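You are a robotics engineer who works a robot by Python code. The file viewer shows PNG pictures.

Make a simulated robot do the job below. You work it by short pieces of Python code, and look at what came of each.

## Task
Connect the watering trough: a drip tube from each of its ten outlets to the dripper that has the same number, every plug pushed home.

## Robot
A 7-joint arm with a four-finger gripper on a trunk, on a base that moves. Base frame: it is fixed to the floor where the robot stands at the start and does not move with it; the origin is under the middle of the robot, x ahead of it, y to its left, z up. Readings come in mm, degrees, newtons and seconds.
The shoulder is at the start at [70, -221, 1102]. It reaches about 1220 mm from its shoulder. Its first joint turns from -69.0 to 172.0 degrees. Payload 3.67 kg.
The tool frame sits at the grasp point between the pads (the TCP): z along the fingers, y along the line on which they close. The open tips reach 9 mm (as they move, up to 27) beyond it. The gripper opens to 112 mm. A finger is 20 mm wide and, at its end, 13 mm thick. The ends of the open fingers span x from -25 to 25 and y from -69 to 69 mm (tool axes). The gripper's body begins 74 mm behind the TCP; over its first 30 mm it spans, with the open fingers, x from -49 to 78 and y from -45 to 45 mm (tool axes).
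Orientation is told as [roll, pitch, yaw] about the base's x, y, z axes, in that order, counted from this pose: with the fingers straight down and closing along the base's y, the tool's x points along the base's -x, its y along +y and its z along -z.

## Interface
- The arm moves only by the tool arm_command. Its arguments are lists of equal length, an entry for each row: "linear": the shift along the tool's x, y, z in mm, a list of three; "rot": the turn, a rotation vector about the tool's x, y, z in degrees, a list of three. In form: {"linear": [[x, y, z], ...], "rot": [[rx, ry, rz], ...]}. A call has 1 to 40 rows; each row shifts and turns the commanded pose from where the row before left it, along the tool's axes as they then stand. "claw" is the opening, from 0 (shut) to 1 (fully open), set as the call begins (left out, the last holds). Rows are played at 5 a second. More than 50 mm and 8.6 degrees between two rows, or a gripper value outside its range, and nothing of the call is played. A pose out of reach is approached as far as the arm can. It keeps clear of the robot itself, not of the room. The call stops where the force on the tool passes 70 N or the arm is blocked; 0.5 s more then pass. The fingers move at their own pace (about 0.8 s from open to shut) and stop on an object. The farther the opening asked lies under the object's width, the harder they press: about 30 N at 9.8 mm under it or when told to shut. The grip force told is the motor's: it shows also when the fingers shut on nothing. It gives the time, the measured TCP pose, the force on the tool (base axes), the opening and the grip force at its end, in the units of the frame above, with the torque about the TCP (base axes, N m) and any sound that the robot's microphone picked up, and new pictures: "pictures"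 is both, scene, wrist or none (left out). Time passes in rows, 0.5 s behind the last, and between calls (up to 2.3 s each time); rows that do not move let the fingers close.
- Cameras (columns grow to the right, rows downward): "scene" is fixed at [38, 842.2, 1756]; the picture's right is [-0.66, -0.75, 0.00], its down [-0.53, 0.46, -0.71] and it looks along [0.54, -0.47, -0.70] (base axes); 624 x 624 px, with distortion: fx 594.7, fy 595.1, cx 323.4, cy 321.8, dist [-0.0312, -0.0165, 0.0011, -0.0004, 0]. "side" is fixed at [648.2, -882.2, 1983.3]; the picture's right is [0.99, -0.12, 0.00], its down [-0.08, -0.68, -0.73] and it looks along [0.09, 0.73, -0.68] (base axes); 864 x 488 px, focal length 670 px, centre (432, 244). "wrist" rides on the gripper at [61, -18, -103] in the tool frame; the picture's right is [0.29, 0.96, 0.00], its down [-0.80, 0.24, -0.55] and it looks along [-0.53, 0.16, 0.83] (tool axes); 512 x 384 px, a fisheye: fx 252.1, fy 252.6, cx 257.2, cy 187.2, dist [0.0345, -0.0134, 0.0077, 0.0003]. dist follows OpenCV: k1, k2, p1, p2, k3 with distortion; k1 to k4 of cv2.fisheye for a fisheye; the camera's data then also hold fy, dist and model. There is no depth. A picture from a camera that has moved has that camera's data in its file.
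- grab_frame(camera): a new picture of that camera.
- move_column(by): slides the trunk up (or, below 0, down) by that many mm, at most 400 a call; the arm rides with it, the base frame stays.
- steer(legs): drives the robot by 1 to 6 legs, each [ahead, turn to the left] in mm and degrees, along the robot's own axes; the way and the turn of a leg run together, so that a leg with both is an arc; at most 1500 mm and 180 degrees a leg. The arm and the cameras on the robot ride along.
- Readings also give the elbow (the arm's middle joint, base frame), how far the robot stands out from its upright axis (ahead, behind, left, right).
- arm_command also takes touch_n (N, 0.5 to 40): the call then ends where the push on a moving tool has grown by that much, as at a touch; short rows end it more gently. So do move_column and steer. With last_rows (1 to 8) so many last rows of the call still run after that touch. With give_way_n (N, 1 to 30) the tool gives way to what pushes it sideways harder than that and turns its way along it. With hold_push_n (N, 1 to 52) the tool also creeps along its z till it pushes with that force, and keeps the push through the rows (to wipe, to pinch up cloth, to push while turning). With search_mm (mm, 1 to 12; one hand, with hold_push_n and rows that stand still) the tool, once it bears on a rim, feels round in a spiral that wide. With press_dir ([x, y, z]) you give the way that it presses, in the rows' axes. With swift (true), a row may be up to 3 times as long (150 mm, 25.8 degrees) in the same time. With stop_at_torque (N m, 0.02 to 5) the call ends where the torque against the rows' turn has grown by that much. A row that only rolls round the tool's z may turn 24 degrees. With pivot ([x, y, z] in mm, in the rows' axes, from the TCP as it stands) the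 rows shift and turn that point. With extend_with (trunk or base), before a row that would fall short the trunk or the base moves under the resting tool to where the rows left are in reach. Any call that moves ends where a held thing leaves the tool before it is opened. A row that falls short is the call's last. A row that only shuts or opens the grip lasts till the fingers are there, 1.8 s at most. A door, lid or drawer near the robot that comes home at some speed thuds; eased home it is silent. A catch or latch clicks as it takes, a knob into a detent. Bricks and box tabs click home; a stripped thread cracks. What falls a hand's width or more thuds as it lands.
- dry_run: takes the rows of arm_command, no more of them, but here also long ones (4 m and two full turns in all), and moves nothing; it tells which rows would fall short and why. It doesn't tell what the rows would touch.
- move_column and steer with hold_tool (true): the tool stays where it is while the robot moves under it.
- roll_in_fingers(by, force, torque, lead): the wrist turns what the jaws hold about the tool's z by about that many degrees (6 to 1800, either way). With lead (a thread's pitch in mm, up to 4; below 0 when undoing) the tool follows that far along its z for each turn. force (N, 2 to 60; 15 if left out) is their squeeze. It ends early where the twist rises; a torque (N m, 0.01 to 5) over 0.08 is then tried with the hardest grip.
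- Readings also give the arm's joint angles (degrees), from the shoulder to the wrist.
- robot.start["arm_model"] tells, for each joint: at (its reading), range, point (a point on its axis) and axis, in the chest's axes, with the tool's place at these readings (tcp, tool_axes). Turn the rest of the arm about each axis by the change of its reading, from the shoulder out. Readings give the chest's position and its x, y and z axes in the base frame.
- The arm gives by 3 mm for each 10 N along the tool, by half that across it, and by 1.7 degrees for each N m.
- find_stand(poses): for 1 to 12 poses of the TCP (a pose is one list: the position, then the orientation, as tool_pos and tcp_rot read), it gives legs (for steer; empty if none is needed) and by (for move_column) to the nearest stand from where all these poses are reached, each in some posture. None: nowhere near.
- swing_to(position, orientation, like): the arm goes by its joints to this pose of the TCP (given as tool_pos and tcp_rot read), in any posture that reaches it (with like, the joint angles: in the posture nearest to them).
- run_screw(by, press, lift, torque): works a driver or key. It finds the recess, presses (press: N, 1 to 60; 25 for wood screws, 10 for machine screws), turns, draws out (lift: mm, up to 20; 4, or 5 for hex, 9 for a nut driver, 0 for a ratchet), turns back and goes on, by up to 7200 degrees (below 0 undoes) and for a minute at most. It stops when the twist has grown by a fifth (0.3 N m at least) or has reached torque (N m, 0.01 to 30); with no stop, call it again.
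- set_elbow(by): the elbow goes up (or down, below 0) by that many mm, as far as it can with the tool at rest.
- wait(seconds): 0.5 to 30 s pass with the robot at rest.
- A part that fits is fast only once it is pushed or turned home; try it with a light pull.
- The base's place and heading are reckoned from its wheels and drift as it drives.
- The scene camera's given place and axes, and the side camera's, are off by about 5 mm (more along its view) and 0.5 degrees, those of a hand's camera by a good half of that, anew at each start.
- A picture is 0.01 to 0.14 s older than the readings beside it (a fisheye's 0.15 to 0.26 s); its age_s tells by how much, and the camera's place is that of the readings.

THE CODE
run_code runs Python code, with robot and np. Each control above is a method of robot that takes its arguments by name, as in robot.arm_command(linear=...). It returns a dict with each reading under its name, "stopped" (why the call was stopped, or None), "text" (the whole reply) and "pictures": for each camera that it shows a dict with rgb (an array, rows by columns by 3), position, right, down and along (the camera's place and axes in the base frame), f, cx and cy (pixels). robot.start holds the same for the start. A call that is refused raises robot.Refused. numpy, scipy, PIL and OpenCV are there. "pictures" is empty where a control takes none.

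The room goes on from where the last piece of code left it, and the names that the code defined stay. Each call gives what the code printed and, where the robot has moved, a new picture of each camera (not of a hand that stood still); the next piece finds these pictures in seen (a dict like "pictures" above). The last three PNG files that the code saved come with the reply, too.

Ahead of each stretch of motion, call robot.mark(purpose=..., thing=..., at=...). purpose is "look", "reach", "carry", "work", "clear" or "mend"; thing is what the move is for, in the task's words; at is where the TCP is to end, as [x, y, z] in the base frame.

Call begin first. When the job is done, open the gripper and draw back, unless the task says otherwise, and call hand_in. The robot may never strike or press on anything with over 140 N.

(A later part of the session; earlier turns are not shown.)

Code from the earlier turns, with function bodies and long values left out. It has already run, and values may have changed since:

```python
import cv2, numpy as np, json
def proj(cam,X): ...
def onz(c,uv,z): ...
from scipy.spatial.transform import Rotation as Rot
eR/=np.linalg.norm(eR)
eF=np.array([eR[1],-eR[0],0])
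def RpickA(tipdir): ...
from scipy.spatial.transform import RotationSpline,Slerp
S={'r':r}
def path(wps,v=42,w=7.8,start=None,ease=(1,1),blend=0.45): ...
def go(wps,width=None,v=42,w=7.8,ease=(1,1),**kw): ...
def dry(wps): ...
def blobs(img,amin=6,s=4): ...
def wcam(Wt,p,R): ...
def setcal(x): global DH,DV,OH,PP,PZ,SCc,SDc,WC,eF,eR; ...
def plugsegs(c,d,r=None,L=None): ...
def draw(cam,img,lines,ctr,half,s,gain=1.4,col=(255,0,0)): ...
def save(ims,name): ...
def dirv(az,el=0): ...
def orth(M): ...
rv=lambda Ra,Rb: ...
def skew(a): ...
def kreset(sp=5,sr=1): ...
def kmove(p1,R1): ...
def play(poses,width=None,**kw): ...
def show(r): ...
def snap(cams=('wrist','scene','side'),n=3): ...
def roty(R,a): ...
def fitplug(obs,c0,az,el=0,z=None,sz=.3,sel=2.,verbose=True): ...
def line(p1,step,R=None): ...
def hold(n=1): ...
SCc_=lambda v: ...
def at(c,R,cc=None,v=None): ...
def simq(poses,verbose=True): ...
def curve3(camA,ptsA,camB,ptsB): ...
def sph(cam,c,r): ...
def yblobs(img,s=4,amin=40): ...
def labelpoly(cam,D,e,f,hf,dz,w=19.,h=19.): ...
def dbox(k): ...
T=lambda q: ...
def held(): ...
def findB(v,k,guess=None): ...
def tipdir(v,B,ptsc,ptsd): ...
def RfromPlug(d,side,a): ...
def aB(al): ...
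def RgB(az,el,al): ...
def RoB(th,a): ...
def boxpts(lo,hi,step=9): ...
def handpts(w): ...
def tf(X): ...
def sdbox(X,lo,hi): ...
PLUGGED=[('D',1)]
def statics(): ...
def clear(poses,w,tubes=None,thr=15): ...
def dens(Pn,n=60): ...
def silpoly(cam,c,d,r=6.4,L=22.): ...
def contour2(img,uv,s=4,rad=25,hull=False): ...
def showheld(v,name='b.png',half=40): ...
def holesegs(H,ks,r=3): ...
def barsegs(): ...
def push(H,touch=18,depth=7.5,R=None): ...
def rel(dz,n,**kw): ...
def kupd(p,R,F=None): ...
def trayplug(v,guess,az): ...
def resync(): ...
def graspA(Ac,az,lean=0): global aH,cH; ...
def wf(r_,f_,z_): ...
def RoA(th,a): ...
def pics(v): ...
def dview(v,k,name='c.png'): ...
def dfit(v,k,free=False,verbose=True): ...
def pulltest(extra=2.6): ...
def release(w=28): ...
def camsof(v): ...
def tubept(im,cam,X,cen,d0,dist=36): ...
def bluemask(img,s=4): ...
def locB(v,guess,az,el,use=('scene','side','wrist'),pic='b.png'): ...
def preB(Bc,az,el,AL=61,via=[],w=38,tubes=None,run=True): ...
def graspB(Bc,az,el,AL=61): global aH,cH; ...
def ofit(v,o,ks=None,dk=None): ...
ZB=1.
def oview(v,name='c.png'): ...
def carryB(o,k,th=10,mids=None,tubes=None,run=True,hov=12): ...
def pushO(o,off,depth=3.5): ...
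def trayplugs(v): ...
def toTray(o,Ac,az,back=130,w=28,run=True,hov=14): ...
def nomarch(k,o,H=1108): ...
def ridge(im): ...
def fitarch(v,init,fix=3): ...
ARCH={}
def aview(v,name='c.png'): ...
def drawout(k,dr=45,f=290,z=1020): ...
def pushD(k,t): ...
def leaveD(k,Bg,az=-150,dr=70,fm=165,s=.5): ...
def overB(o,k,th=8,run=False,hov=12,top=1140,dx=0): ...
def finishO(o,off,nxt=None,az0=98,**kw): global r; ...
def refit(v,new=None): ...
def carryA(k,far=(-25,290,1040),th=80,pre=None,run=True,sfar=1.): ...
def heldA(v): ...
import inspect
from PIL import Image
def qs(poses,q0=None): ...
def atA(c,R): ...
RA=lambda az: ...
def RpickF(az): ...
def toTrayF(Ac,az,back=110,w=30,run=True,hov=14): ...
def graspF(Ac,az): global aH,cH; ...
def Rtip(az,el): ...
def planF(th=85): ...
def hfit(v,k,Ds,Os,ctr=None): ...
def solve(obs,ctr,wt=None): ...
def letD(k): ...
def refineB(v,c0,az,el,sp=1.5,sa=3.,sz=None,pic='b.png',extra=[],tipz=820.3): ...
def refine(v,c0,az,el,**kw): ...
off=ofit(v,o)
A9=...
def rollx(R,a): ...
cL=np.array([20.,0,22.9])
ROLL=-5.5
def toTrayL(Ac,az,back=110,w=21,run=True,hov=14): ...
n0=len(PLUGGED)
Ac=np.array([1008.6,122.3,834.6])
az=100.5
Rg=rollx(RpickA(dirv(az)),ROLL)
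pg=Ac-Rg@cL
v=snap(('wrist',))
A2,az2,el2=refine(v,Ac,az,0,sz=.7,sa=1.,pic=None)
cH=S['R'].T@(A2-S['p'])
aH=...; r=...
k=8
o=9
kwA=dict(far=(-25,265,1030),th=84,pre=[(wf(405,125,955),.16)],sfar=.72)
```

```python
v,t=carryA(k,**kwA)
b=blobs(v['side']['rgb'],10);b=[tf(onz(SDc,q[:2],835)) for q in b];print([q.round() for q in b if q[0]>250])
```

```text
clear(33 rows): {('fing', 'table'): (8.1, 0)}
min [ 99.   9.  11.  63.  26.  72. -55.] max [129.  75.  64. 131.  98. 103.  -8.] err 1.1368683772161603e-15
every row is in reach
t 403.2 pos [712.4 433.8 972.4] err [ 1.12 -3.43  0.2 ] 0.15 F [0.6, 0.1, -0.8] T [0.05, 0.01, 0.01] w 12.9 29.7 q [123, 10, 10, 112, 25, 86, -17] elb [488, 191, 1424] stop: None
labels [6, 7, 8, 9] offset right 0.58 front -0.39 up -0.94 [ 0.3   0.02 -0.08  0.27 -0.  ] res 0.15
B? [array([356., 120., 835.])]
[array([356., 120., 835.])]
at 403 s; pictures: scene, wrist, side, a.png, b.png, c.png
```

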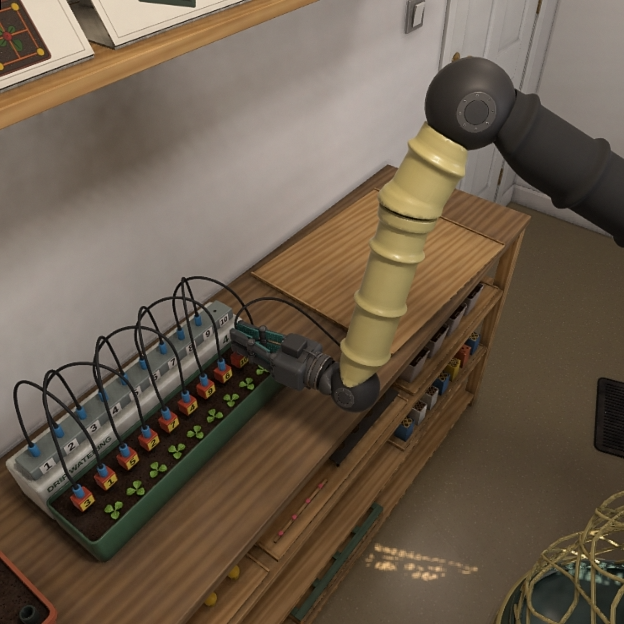

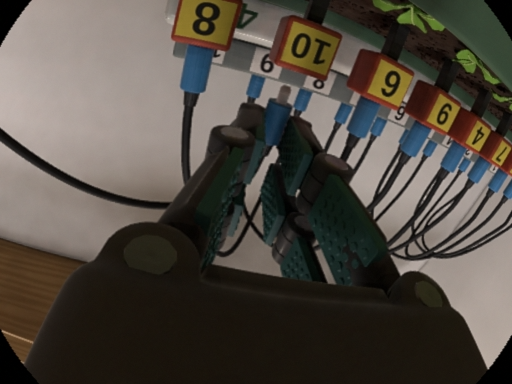

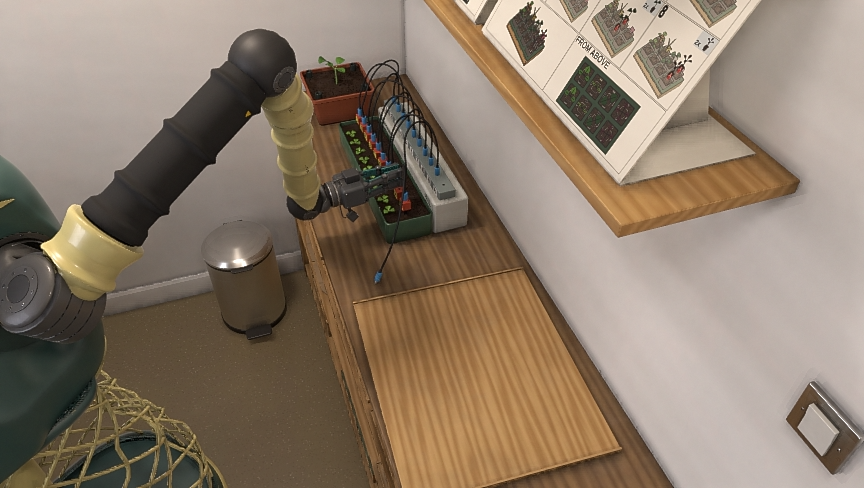

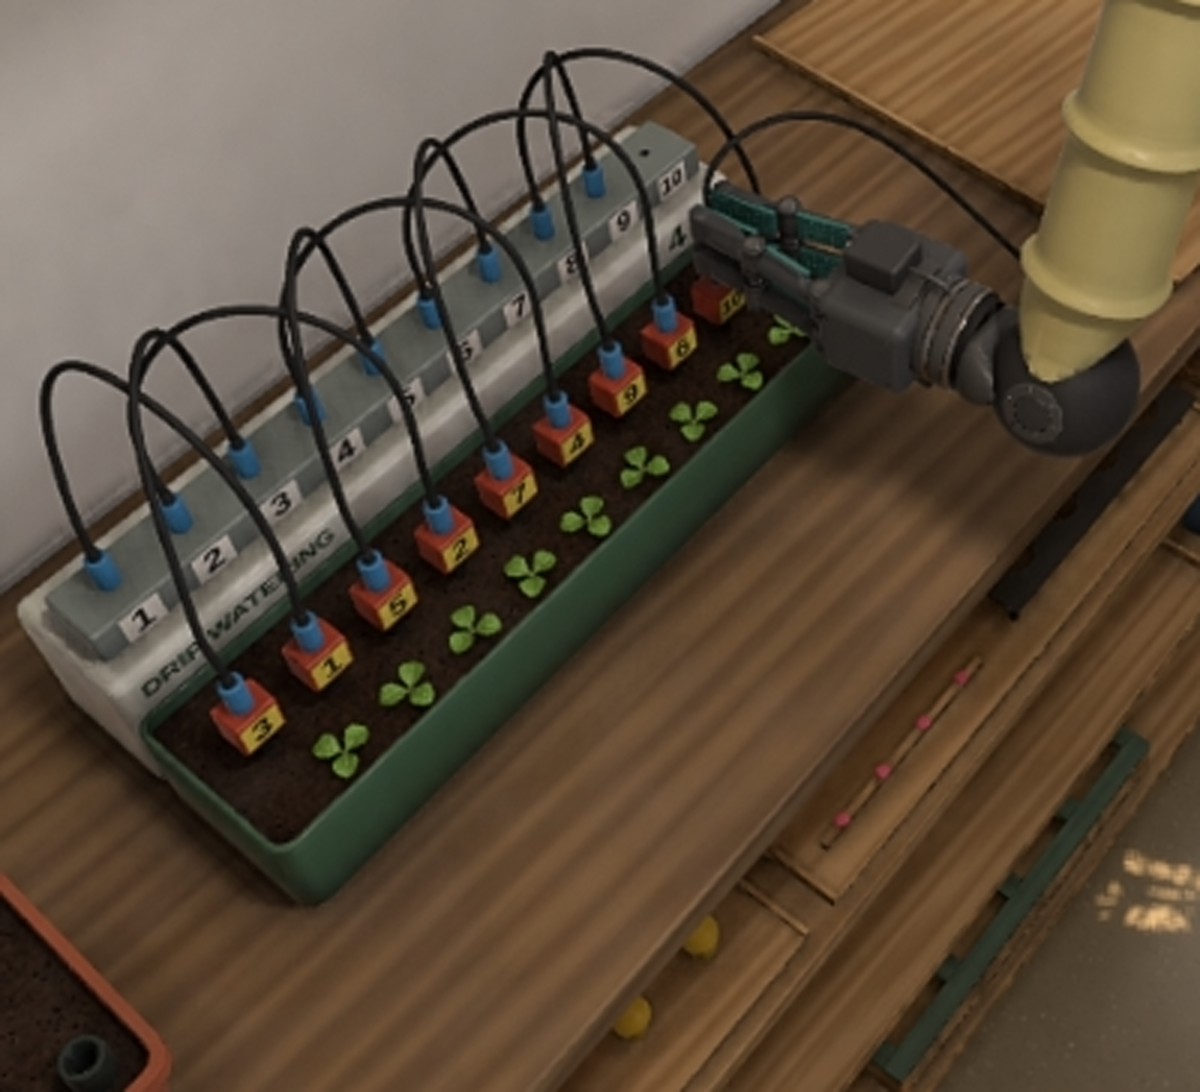

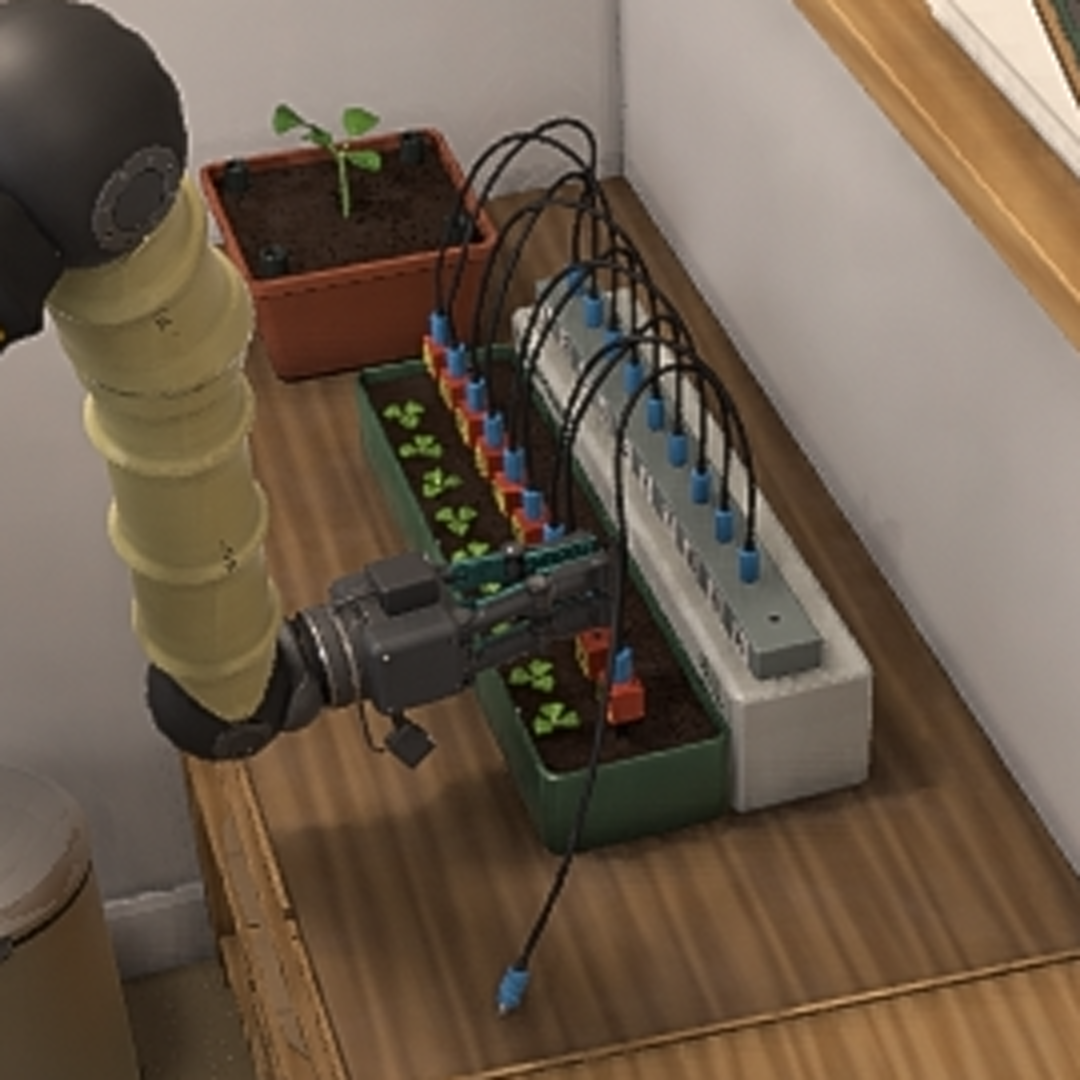

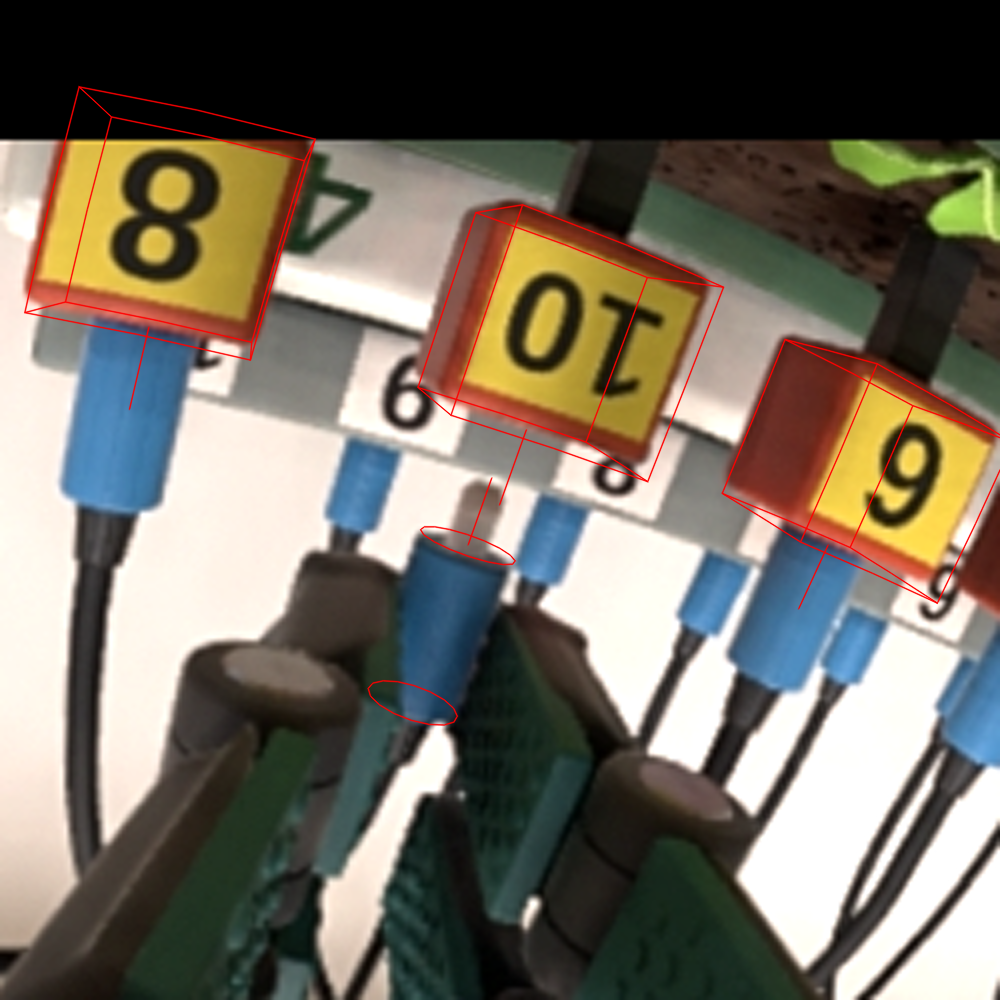

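```python
if pushD(k,t):
    r=pulltest(2.4)
    v,(Bc,az,el)=leaveD(k,wf(357,120,835),-145,dr=105,fm=160)
    print(Bc,az,el,tf(Bc))
```

```text
t 406.6 pos [711.8 435.9 955.1] err [ 0.09 -1.19  7.33] 0.57 F [-0.9, -2.0, 4.6] T [-0.01, 0.0, -0.05] w 12.9 30.1 q [121, 10, 10, 111, 25, 87, -17] elb [487, 204, 1405] stop: stopped in row 13: the force on the tool changed by as much as was asked; the commanded pose now lies on the row's line, as far along as the tool got
    heard: snap
    stopped in row 13: the force on the tool changed by as much as was asked; the commanded pose now lies on the row's line, as far along as the tool got
plug centre: right 1.3 front -0.0 up 11.0 F right 1.8 front 1.3 up 4.6
t 407.4 pos [712.3 435.8 955.4] err [ 0.16 -0.86 -2.1 ] 0.86 F [0.8, -2.1, -7.4] T [-0.11, 0.17, -0.11] w 12.9 30.2 q [121, 10, 10, 111, 25, 86, -17] elb [491, 201, 1410] stop: None
pull 7.4 N, rose 0.3
t 408.9 pos [711.7 437.3 955.2] err [-0.39  0.59 -2.71] 0.6 F [-0.5, 0.5, -0.1] T [0.0, 0.02, 0.01] w 27.7 0.2 q [121, 10, 10, 111, 25, 86, -17] elb [485, 202, 1411] stop: None
    mean force: [0.96, -0.44, -1.14]
clear(14 rows): {('fing', 'd7'): (7.6, 0), ('fing', 'd8'): (5.6, 0), ('fing', 'd9'): (7.0, 0), ('fing', 'plugD7'): (11.6, 0), ('fing', 'plugD9'): (11.2, 1), ('fing', 'plugD8'): (8.4, 0), ('fing', 7): (13.5, 1)}
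min [121.   9.  10. 112.  26.  86. -17.] max [133.  28.  31. 123.  74.  94.  21.] err 1.4210854715202005e-15
t 412.6 pos [ 596.4  306.3 1003.2] err [-2.24 -1.29  3.2 ] 0.4 F [-1.1, -0.6, -0.7] T [-0.01, -0.02, 0.02] w 27.7 0.1 q [127, 36, 40, 124, 69, 96, 18] elb [577, -5, 1413] stop: None
seen by ['scene', 'side', 'wrist'] [ 659.19  226.65  835.9  -142.96  -47.08   -0.38    0.23   -0.27   -0.07   -0.06    0.82] trough coords [357.89 118.09 835.9 ] tip z 821.2507305285758
[659.19 226.65 835.9 ] -142.96190275848687 -47.078829270424116 [357.89 118.09 835.9 ]
at 413 s; pictures: scene, wrist, side, a.png, b.png, c.png
```

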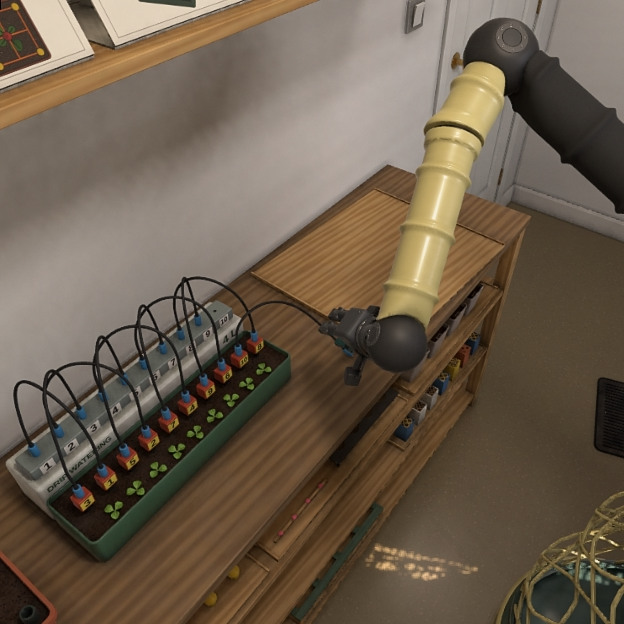

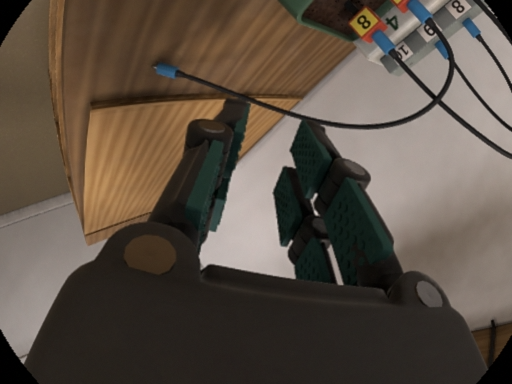

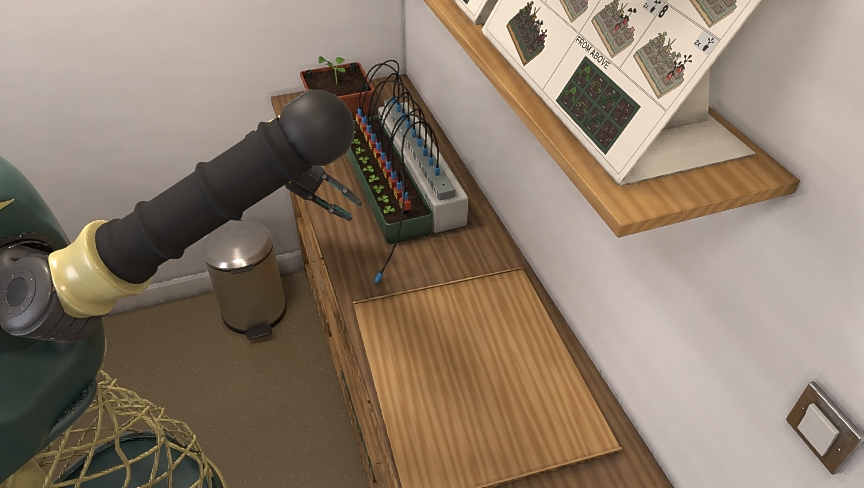

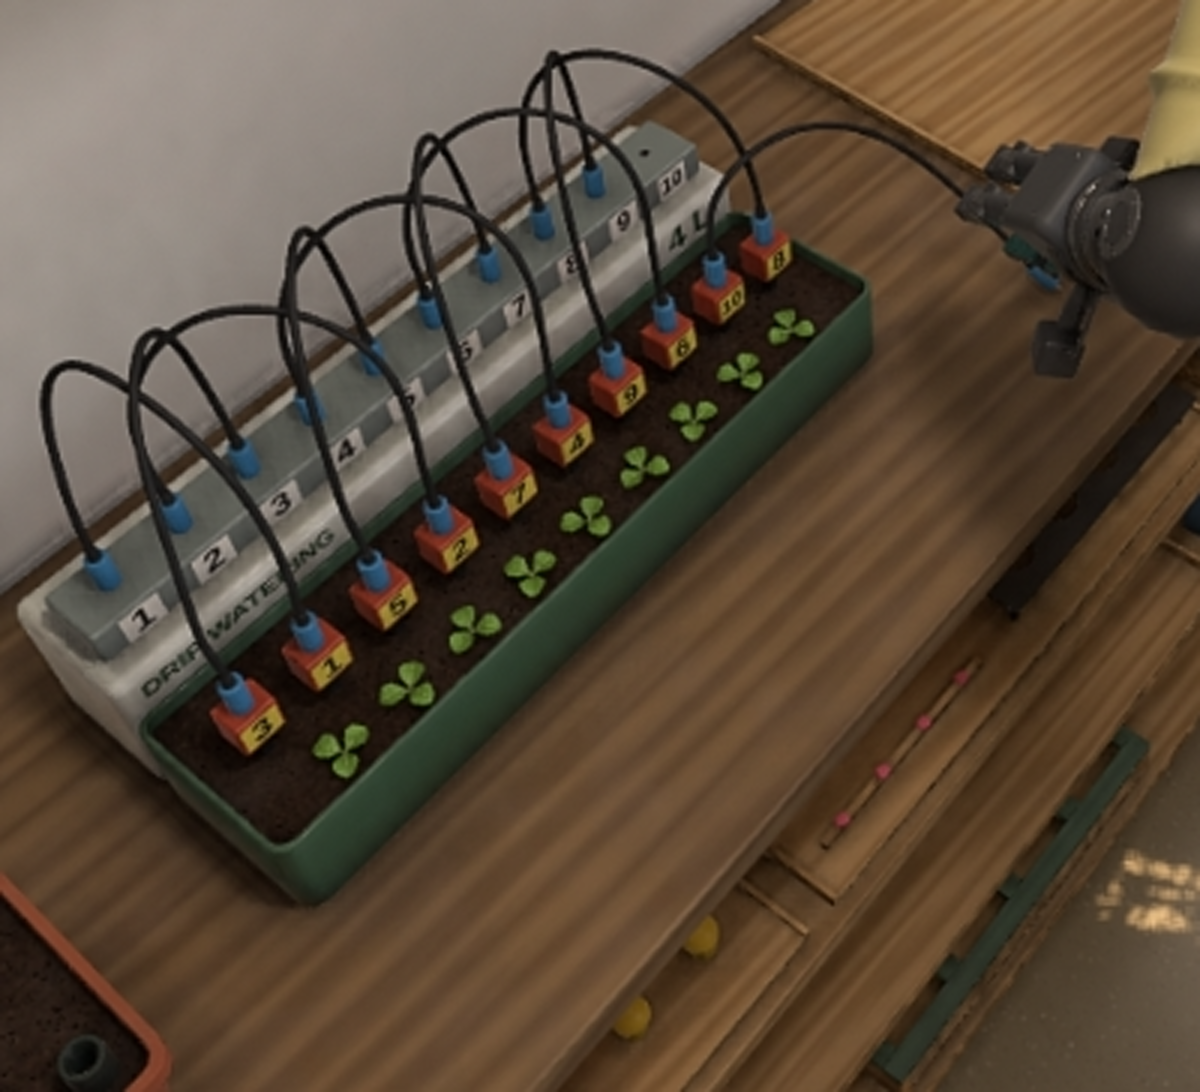

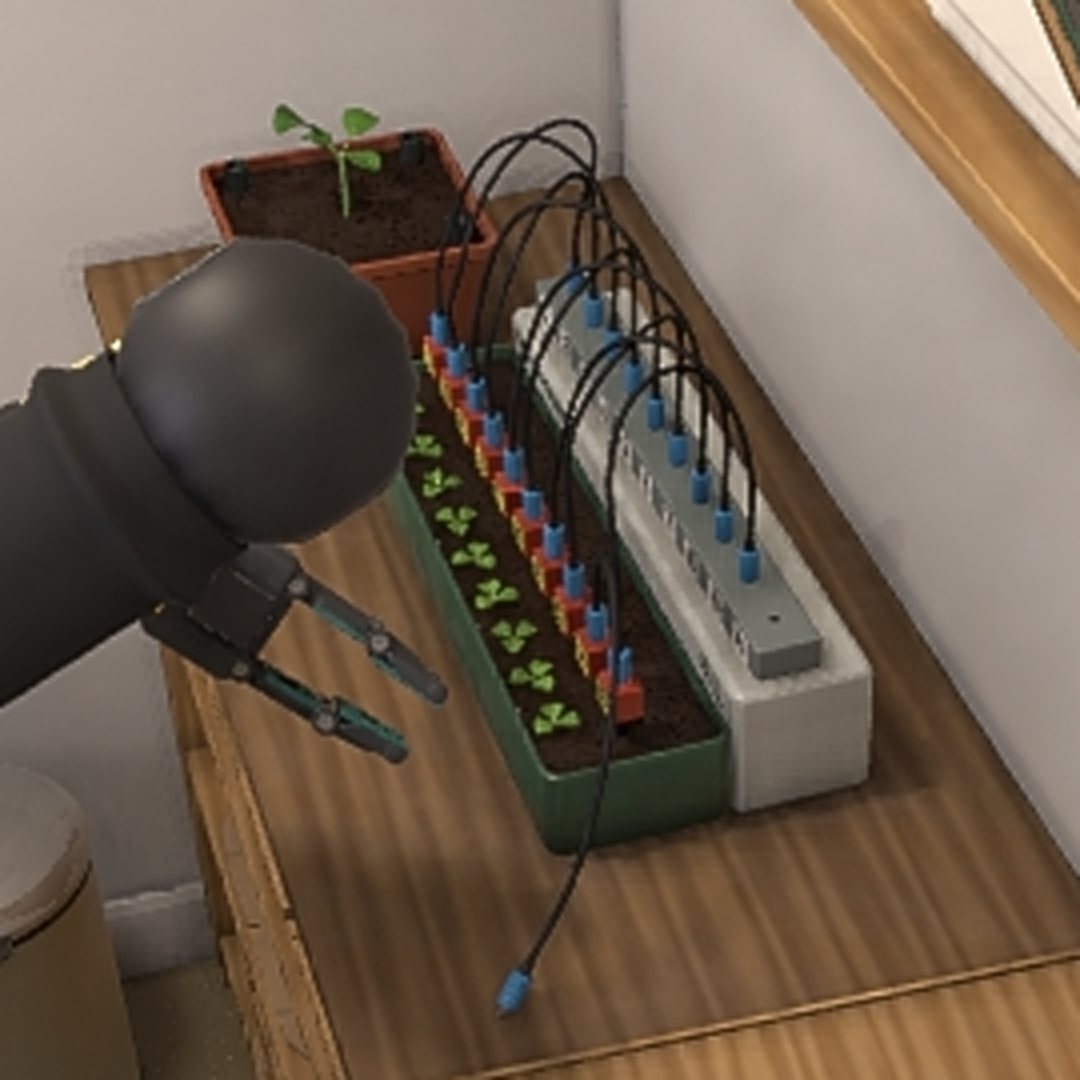

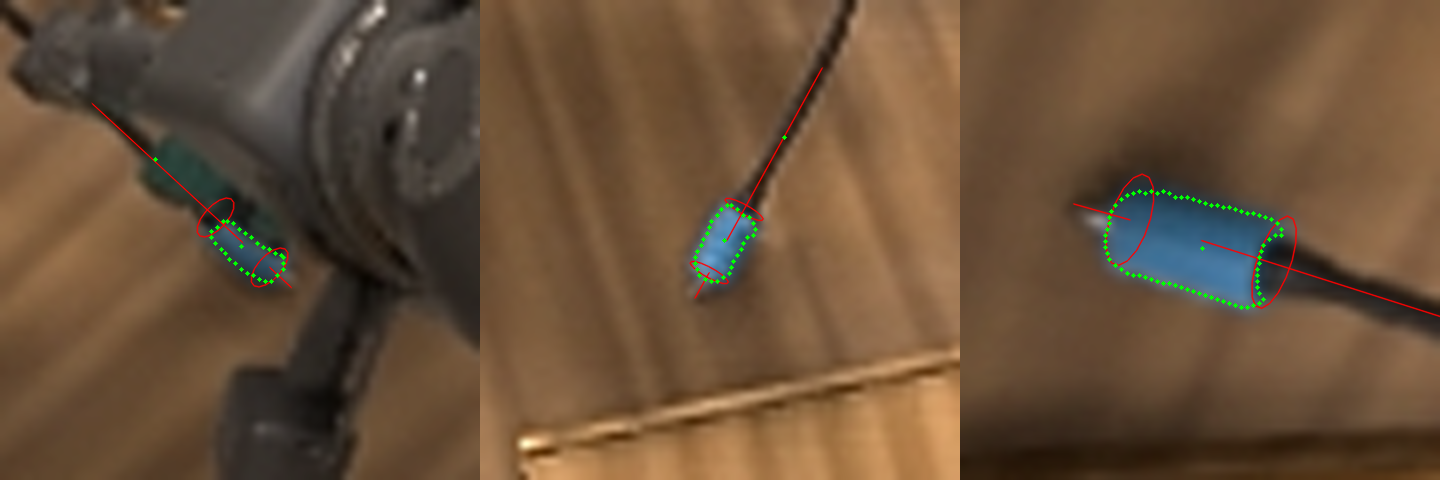

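```python
v,out=preB(Bc,az,el,tubes=ARCH)
print(out, np.linalg.norm(out[0]-Bc))
if np.linalg.norm(out[0]-Bc)<5:
    graspB(*out)
    overB(o,k,top=1125,dx=15)
```

```text
clear(17 rows): {('fing', 'table'): (9.5, 17)}
min [121.  36.  39. 120.  70.  60.  20.] max [129.  72.  43. 124.  78.  94.  64.] err 9.473903143468002e-16
t 416.2 pos [666.2 231.9 875.2] err [ 0.2   0.11 -0.62] 0.15 F [-0.6, -0.3, -0.3] T [0.0, 0.01, 0.0] w 37.6 0.0 q [118, 70, 46, 119, 73, 62, 64] elb [604, -264, 1248] stop: None
refinedB [ 658.92  227.    834.81 -140.94  -46.6    -0.6 ] shift [-0.28  0.34 -1.09] res 0.1
in tool [-21.44  -0.31  35.75] [-0.88  0.02  0.48]
(array([658.92, 227.  , 834.81]), np.float64(-140.94420228586554), np.float64(-46.602803560891665)) 1.1760883613571715
t 417.1 pos [670.3 233.5 862.3] err [ 1.45 -1.56  0.04] 0.2 F [0.4, -0.9, -0.6] T [0.0, -0.02, 0.01] w 24.8 0.1 q [117, 69, 46, 118, 73, 60, 61] elb [602, -256, 1247] stop: None
refinedB [ 659.31  225.44  834.67 -143.36  -46.1    -1.23] shift [ 0.39 -1.56 -0.14] res 0.18
in tool [-21.56   0.87  22.11] [-0.88 -0.03  0.48]
t 417.7 pos [670.7 233.6 862.2] err [ 1.2  -1.25 -0.08] 0.2 F [-0.1, 0.5, -1.2] T [0.02, 0.0, 0.01] w 13.0 30.0 q [117, 69, 46, 118, 73, 60, 61] elb [602, -256, 1247] stop: None
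    mean force: [-0.1, 0.29, -0.05]
clear(27 rows): {('fing', 'table'): (8.4, 0), ('fing', 'bar'): (5.7, 27), ('fing', 'plugO8'): (20.6, 27), ('fing', 8): (20.9, 27)}
min [ 86.  58.  46.  82.  74.  36. -57.] max [125.  71.  88. 120. 138.  72.  61.] err 1.1368683772161603e-15
max span 243.445297339915
every row is in reach
at 418 s; pictures: scene, wrist, side, b.png, c.png
```

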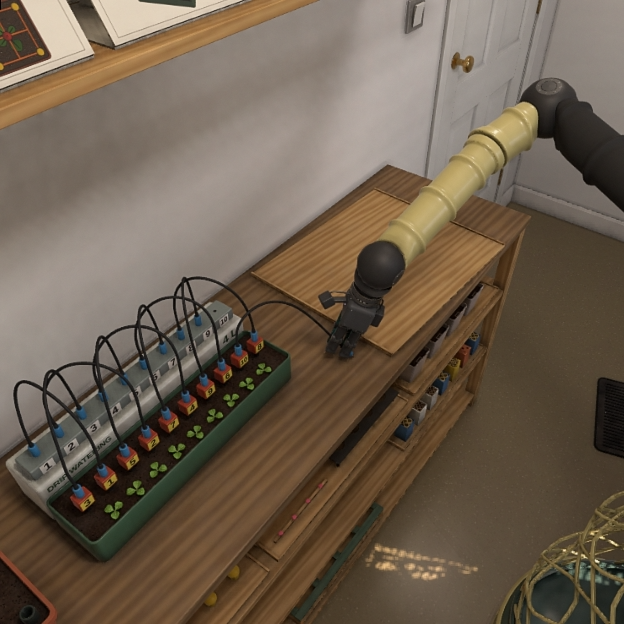

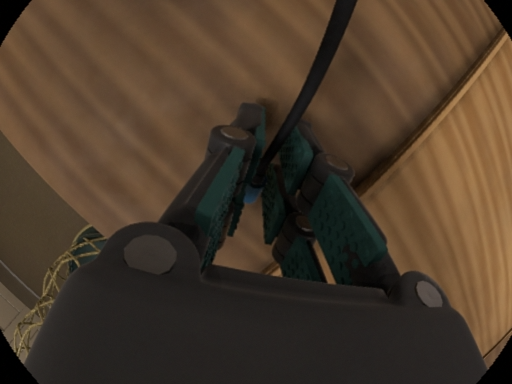

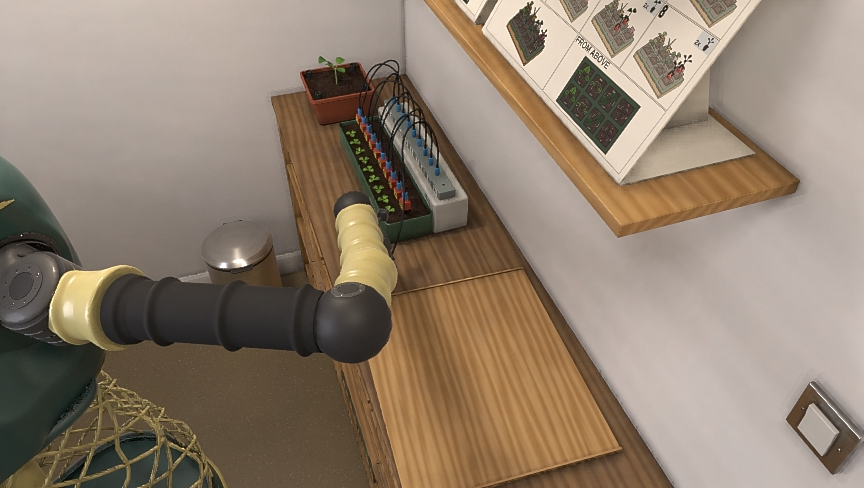

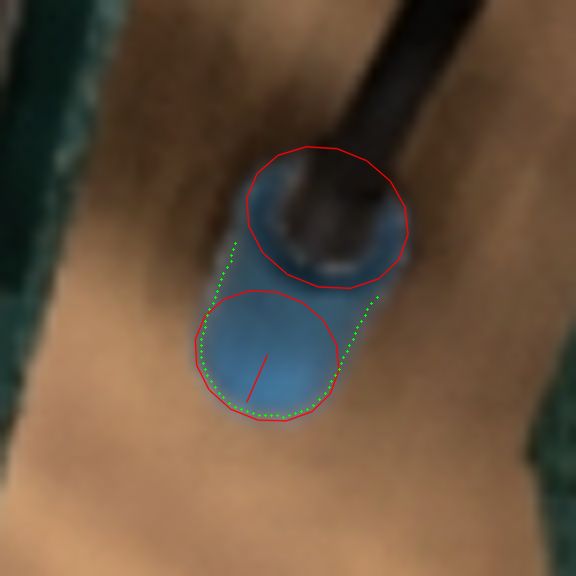

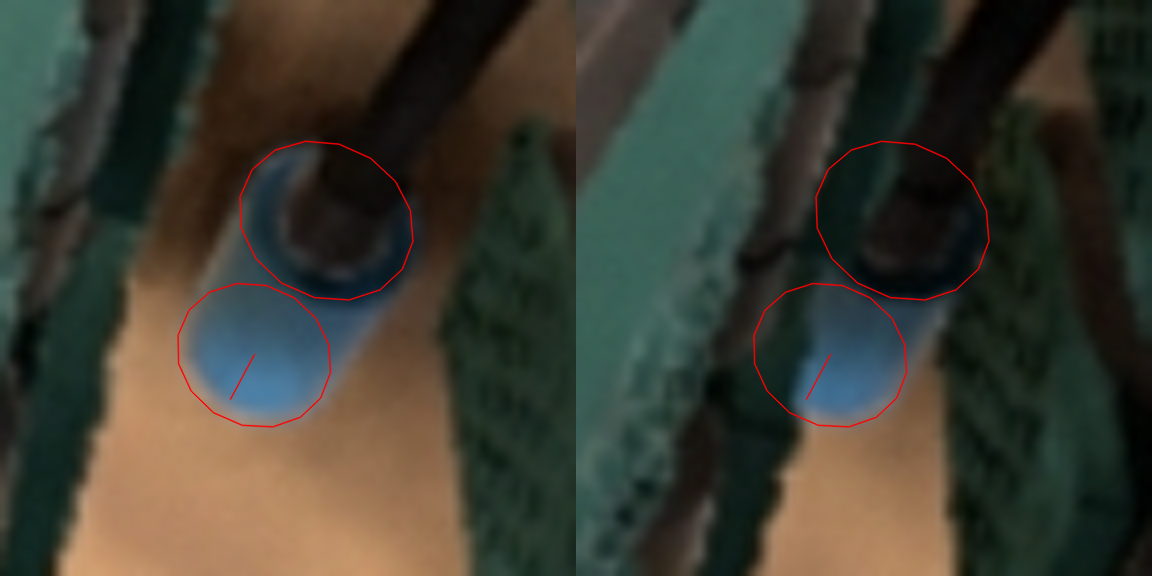

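```python
src=inspect.getsource(overB).replace("def overB(","def overB2(").replace("at(wf(ro+48+dx,-108,1015),RO,v=26),at(OH[o]+[0,0,29]+hov*eR,RO,v=18)","at(wf(ro+32,-106,1022),RO,v=26),at(OH[o]+[0,0,39]+2*eF,RO,v=18)")
exec(src)
RO=RoB(8,aH);pp,_=at(OH[o]+[0,0,39]+2*eF,RO);print('hole would show at',proj(wcam(WC,pp,RO),OH[o]))
v,RO=overB2(o,k,top=1125,dx=12,run=True)
off=ofit(v,o,ks=[9]);print(off)
```

```text
hole would show at [241.54 210.93]
clear(26 rows): {('fing', 'table'): (8.4, 0), ('fing', 'bar'): (5.7, 26), ('fing', 'plugO8'): (20.6, 26), ('fing', 8): (20.9, 26)}
min [ 87.  57.  46.  82.  74.  36. -54.] max [125.  71.  88. 120. 136.  72.  61.] err 1.7053025658242404e-15
max span 243.45029973821414
t 423.8 pos [ 840.7  410.  1015.9] err [-0.48 -1.6   2.64] 0.15 F [0.6, -0.5, 0.4] T [-0.01, -0.03, -0.01] w 13.0 29.6 q [93, 65, 80, 84, 140, 34, -57] elb [626, -202, 1182] stop: None
O 9 pix [238.79 207.38] offset right -2.39 front 2.18
[array([-2.64,  1.87,  0.  ])]
at 424 s; pictures: scene, wrist, side, a.png, b.png, c.png
```

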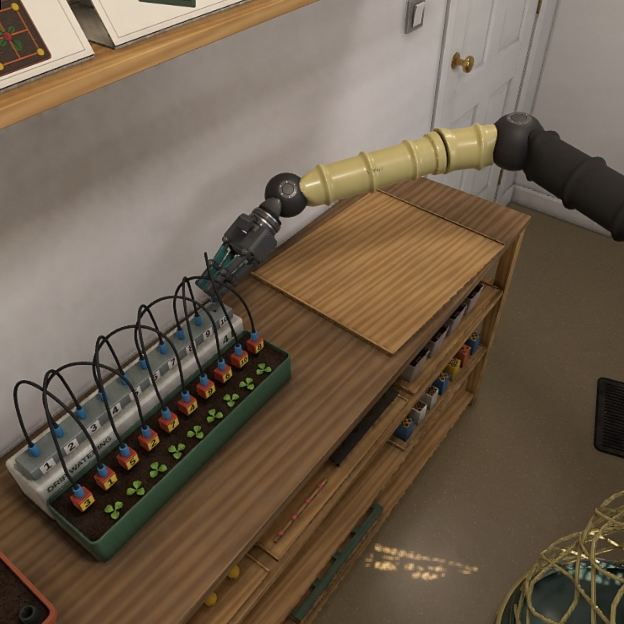

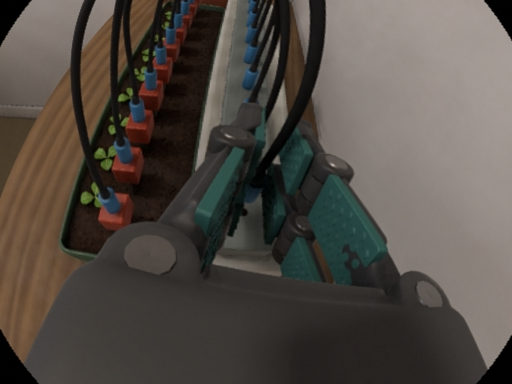

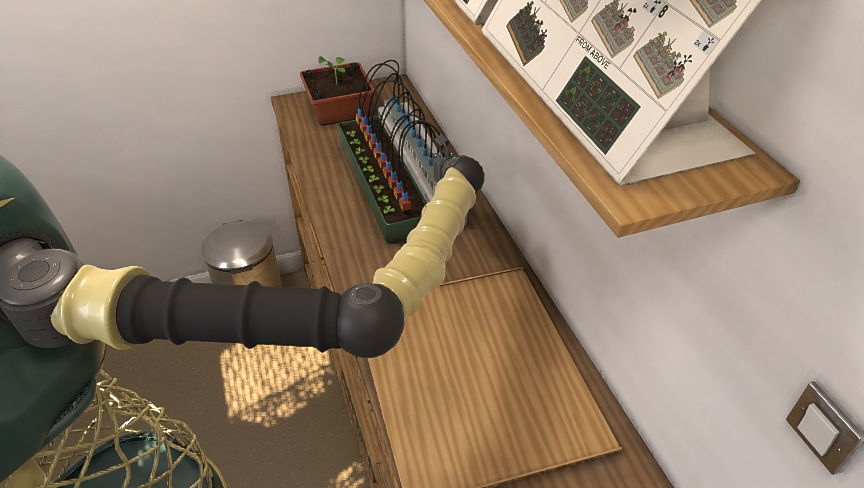

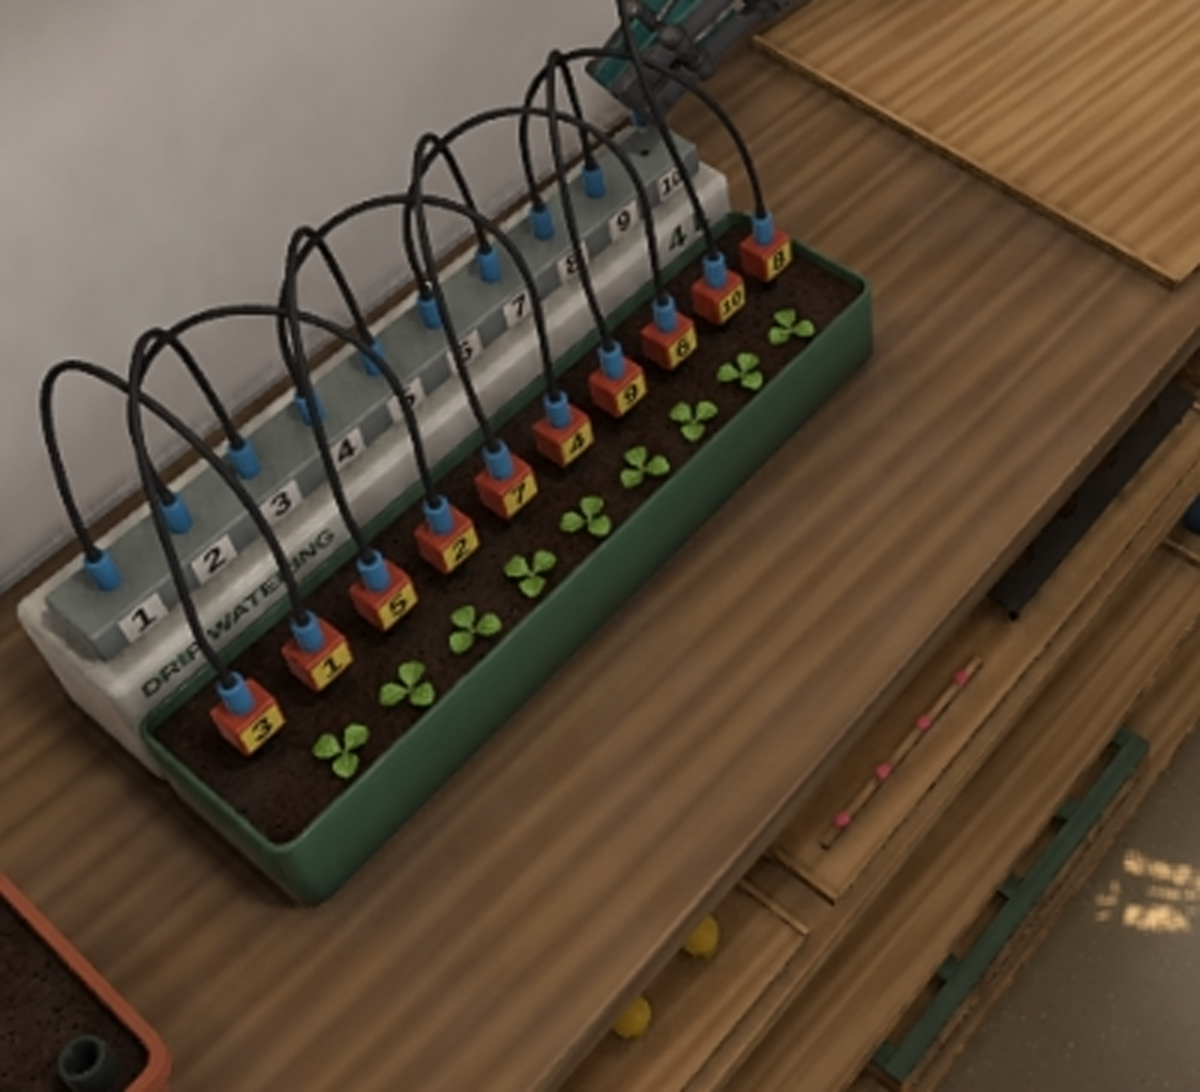

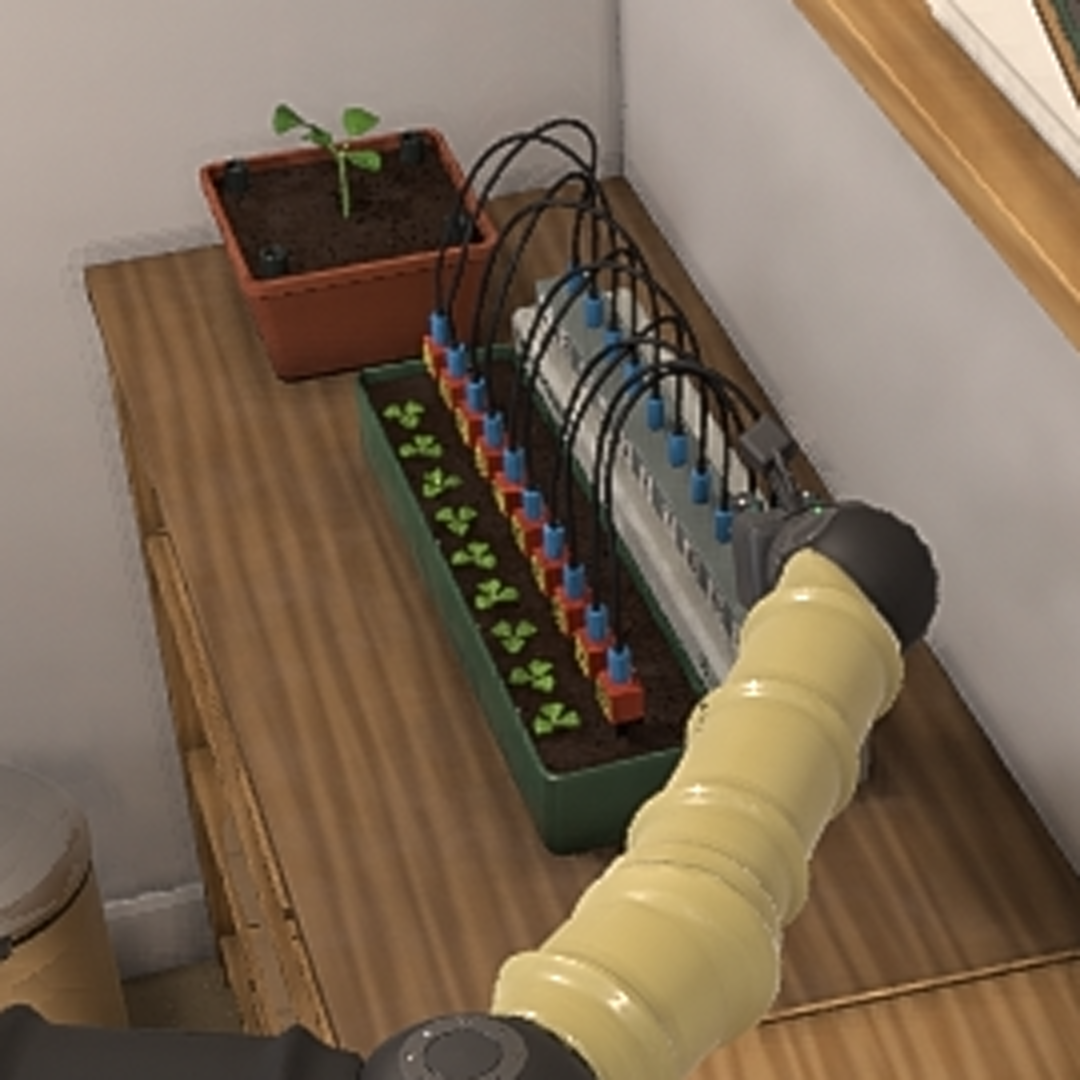

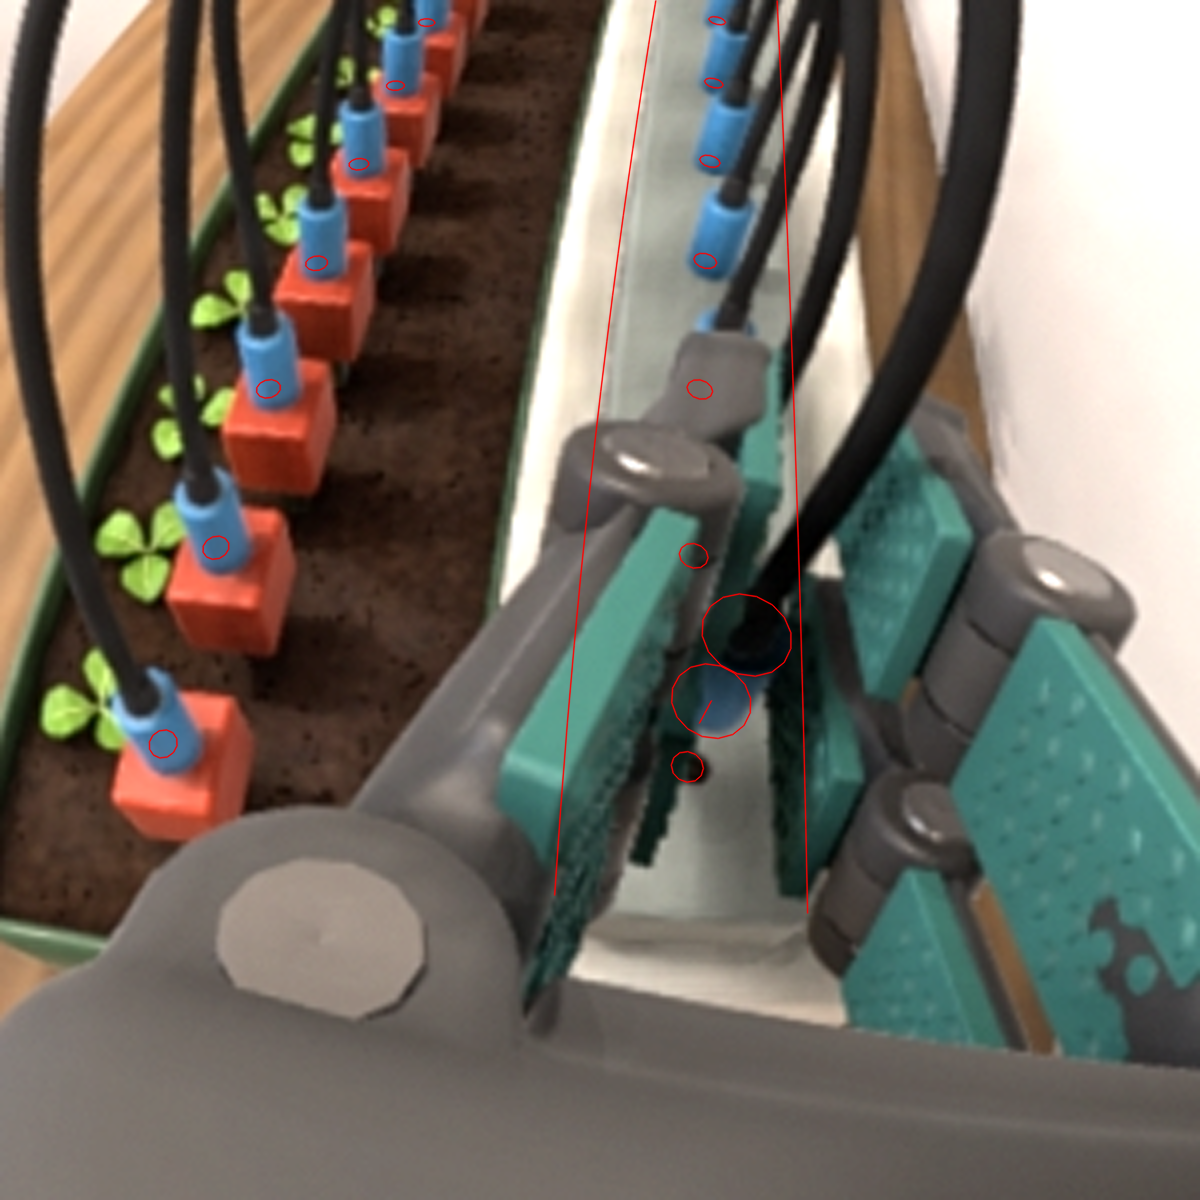

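```python
uv=proj(v['wc'],OH[9]+[0,0,ZB]);print(uv)
a=v['wrist']['rgb'][200:224,232:256].astype(float);a=np.clip(a*3,0,255).astype(np.uint8)
Image.fromarray(a).resize((960,960),Image.BICUBIC).save('a.png')
for q in [(243.5,211.5),(244,211.8),(243,211.3)]:
    d=onz(v['wc'],np.array(q),OH[9][2]+ZB)-OH[9];print(q,'right %.2f front %.2f'%(d@eR,d@eF))
```

```text
[241.63 210.71]
(243.5, 211.5) right 0.47 front -1.40
(244, 211.8) right 0.67 front -1.78
(243, 211.3) right 0.35 front -1.03
at 424 s; pictures: a.png
```

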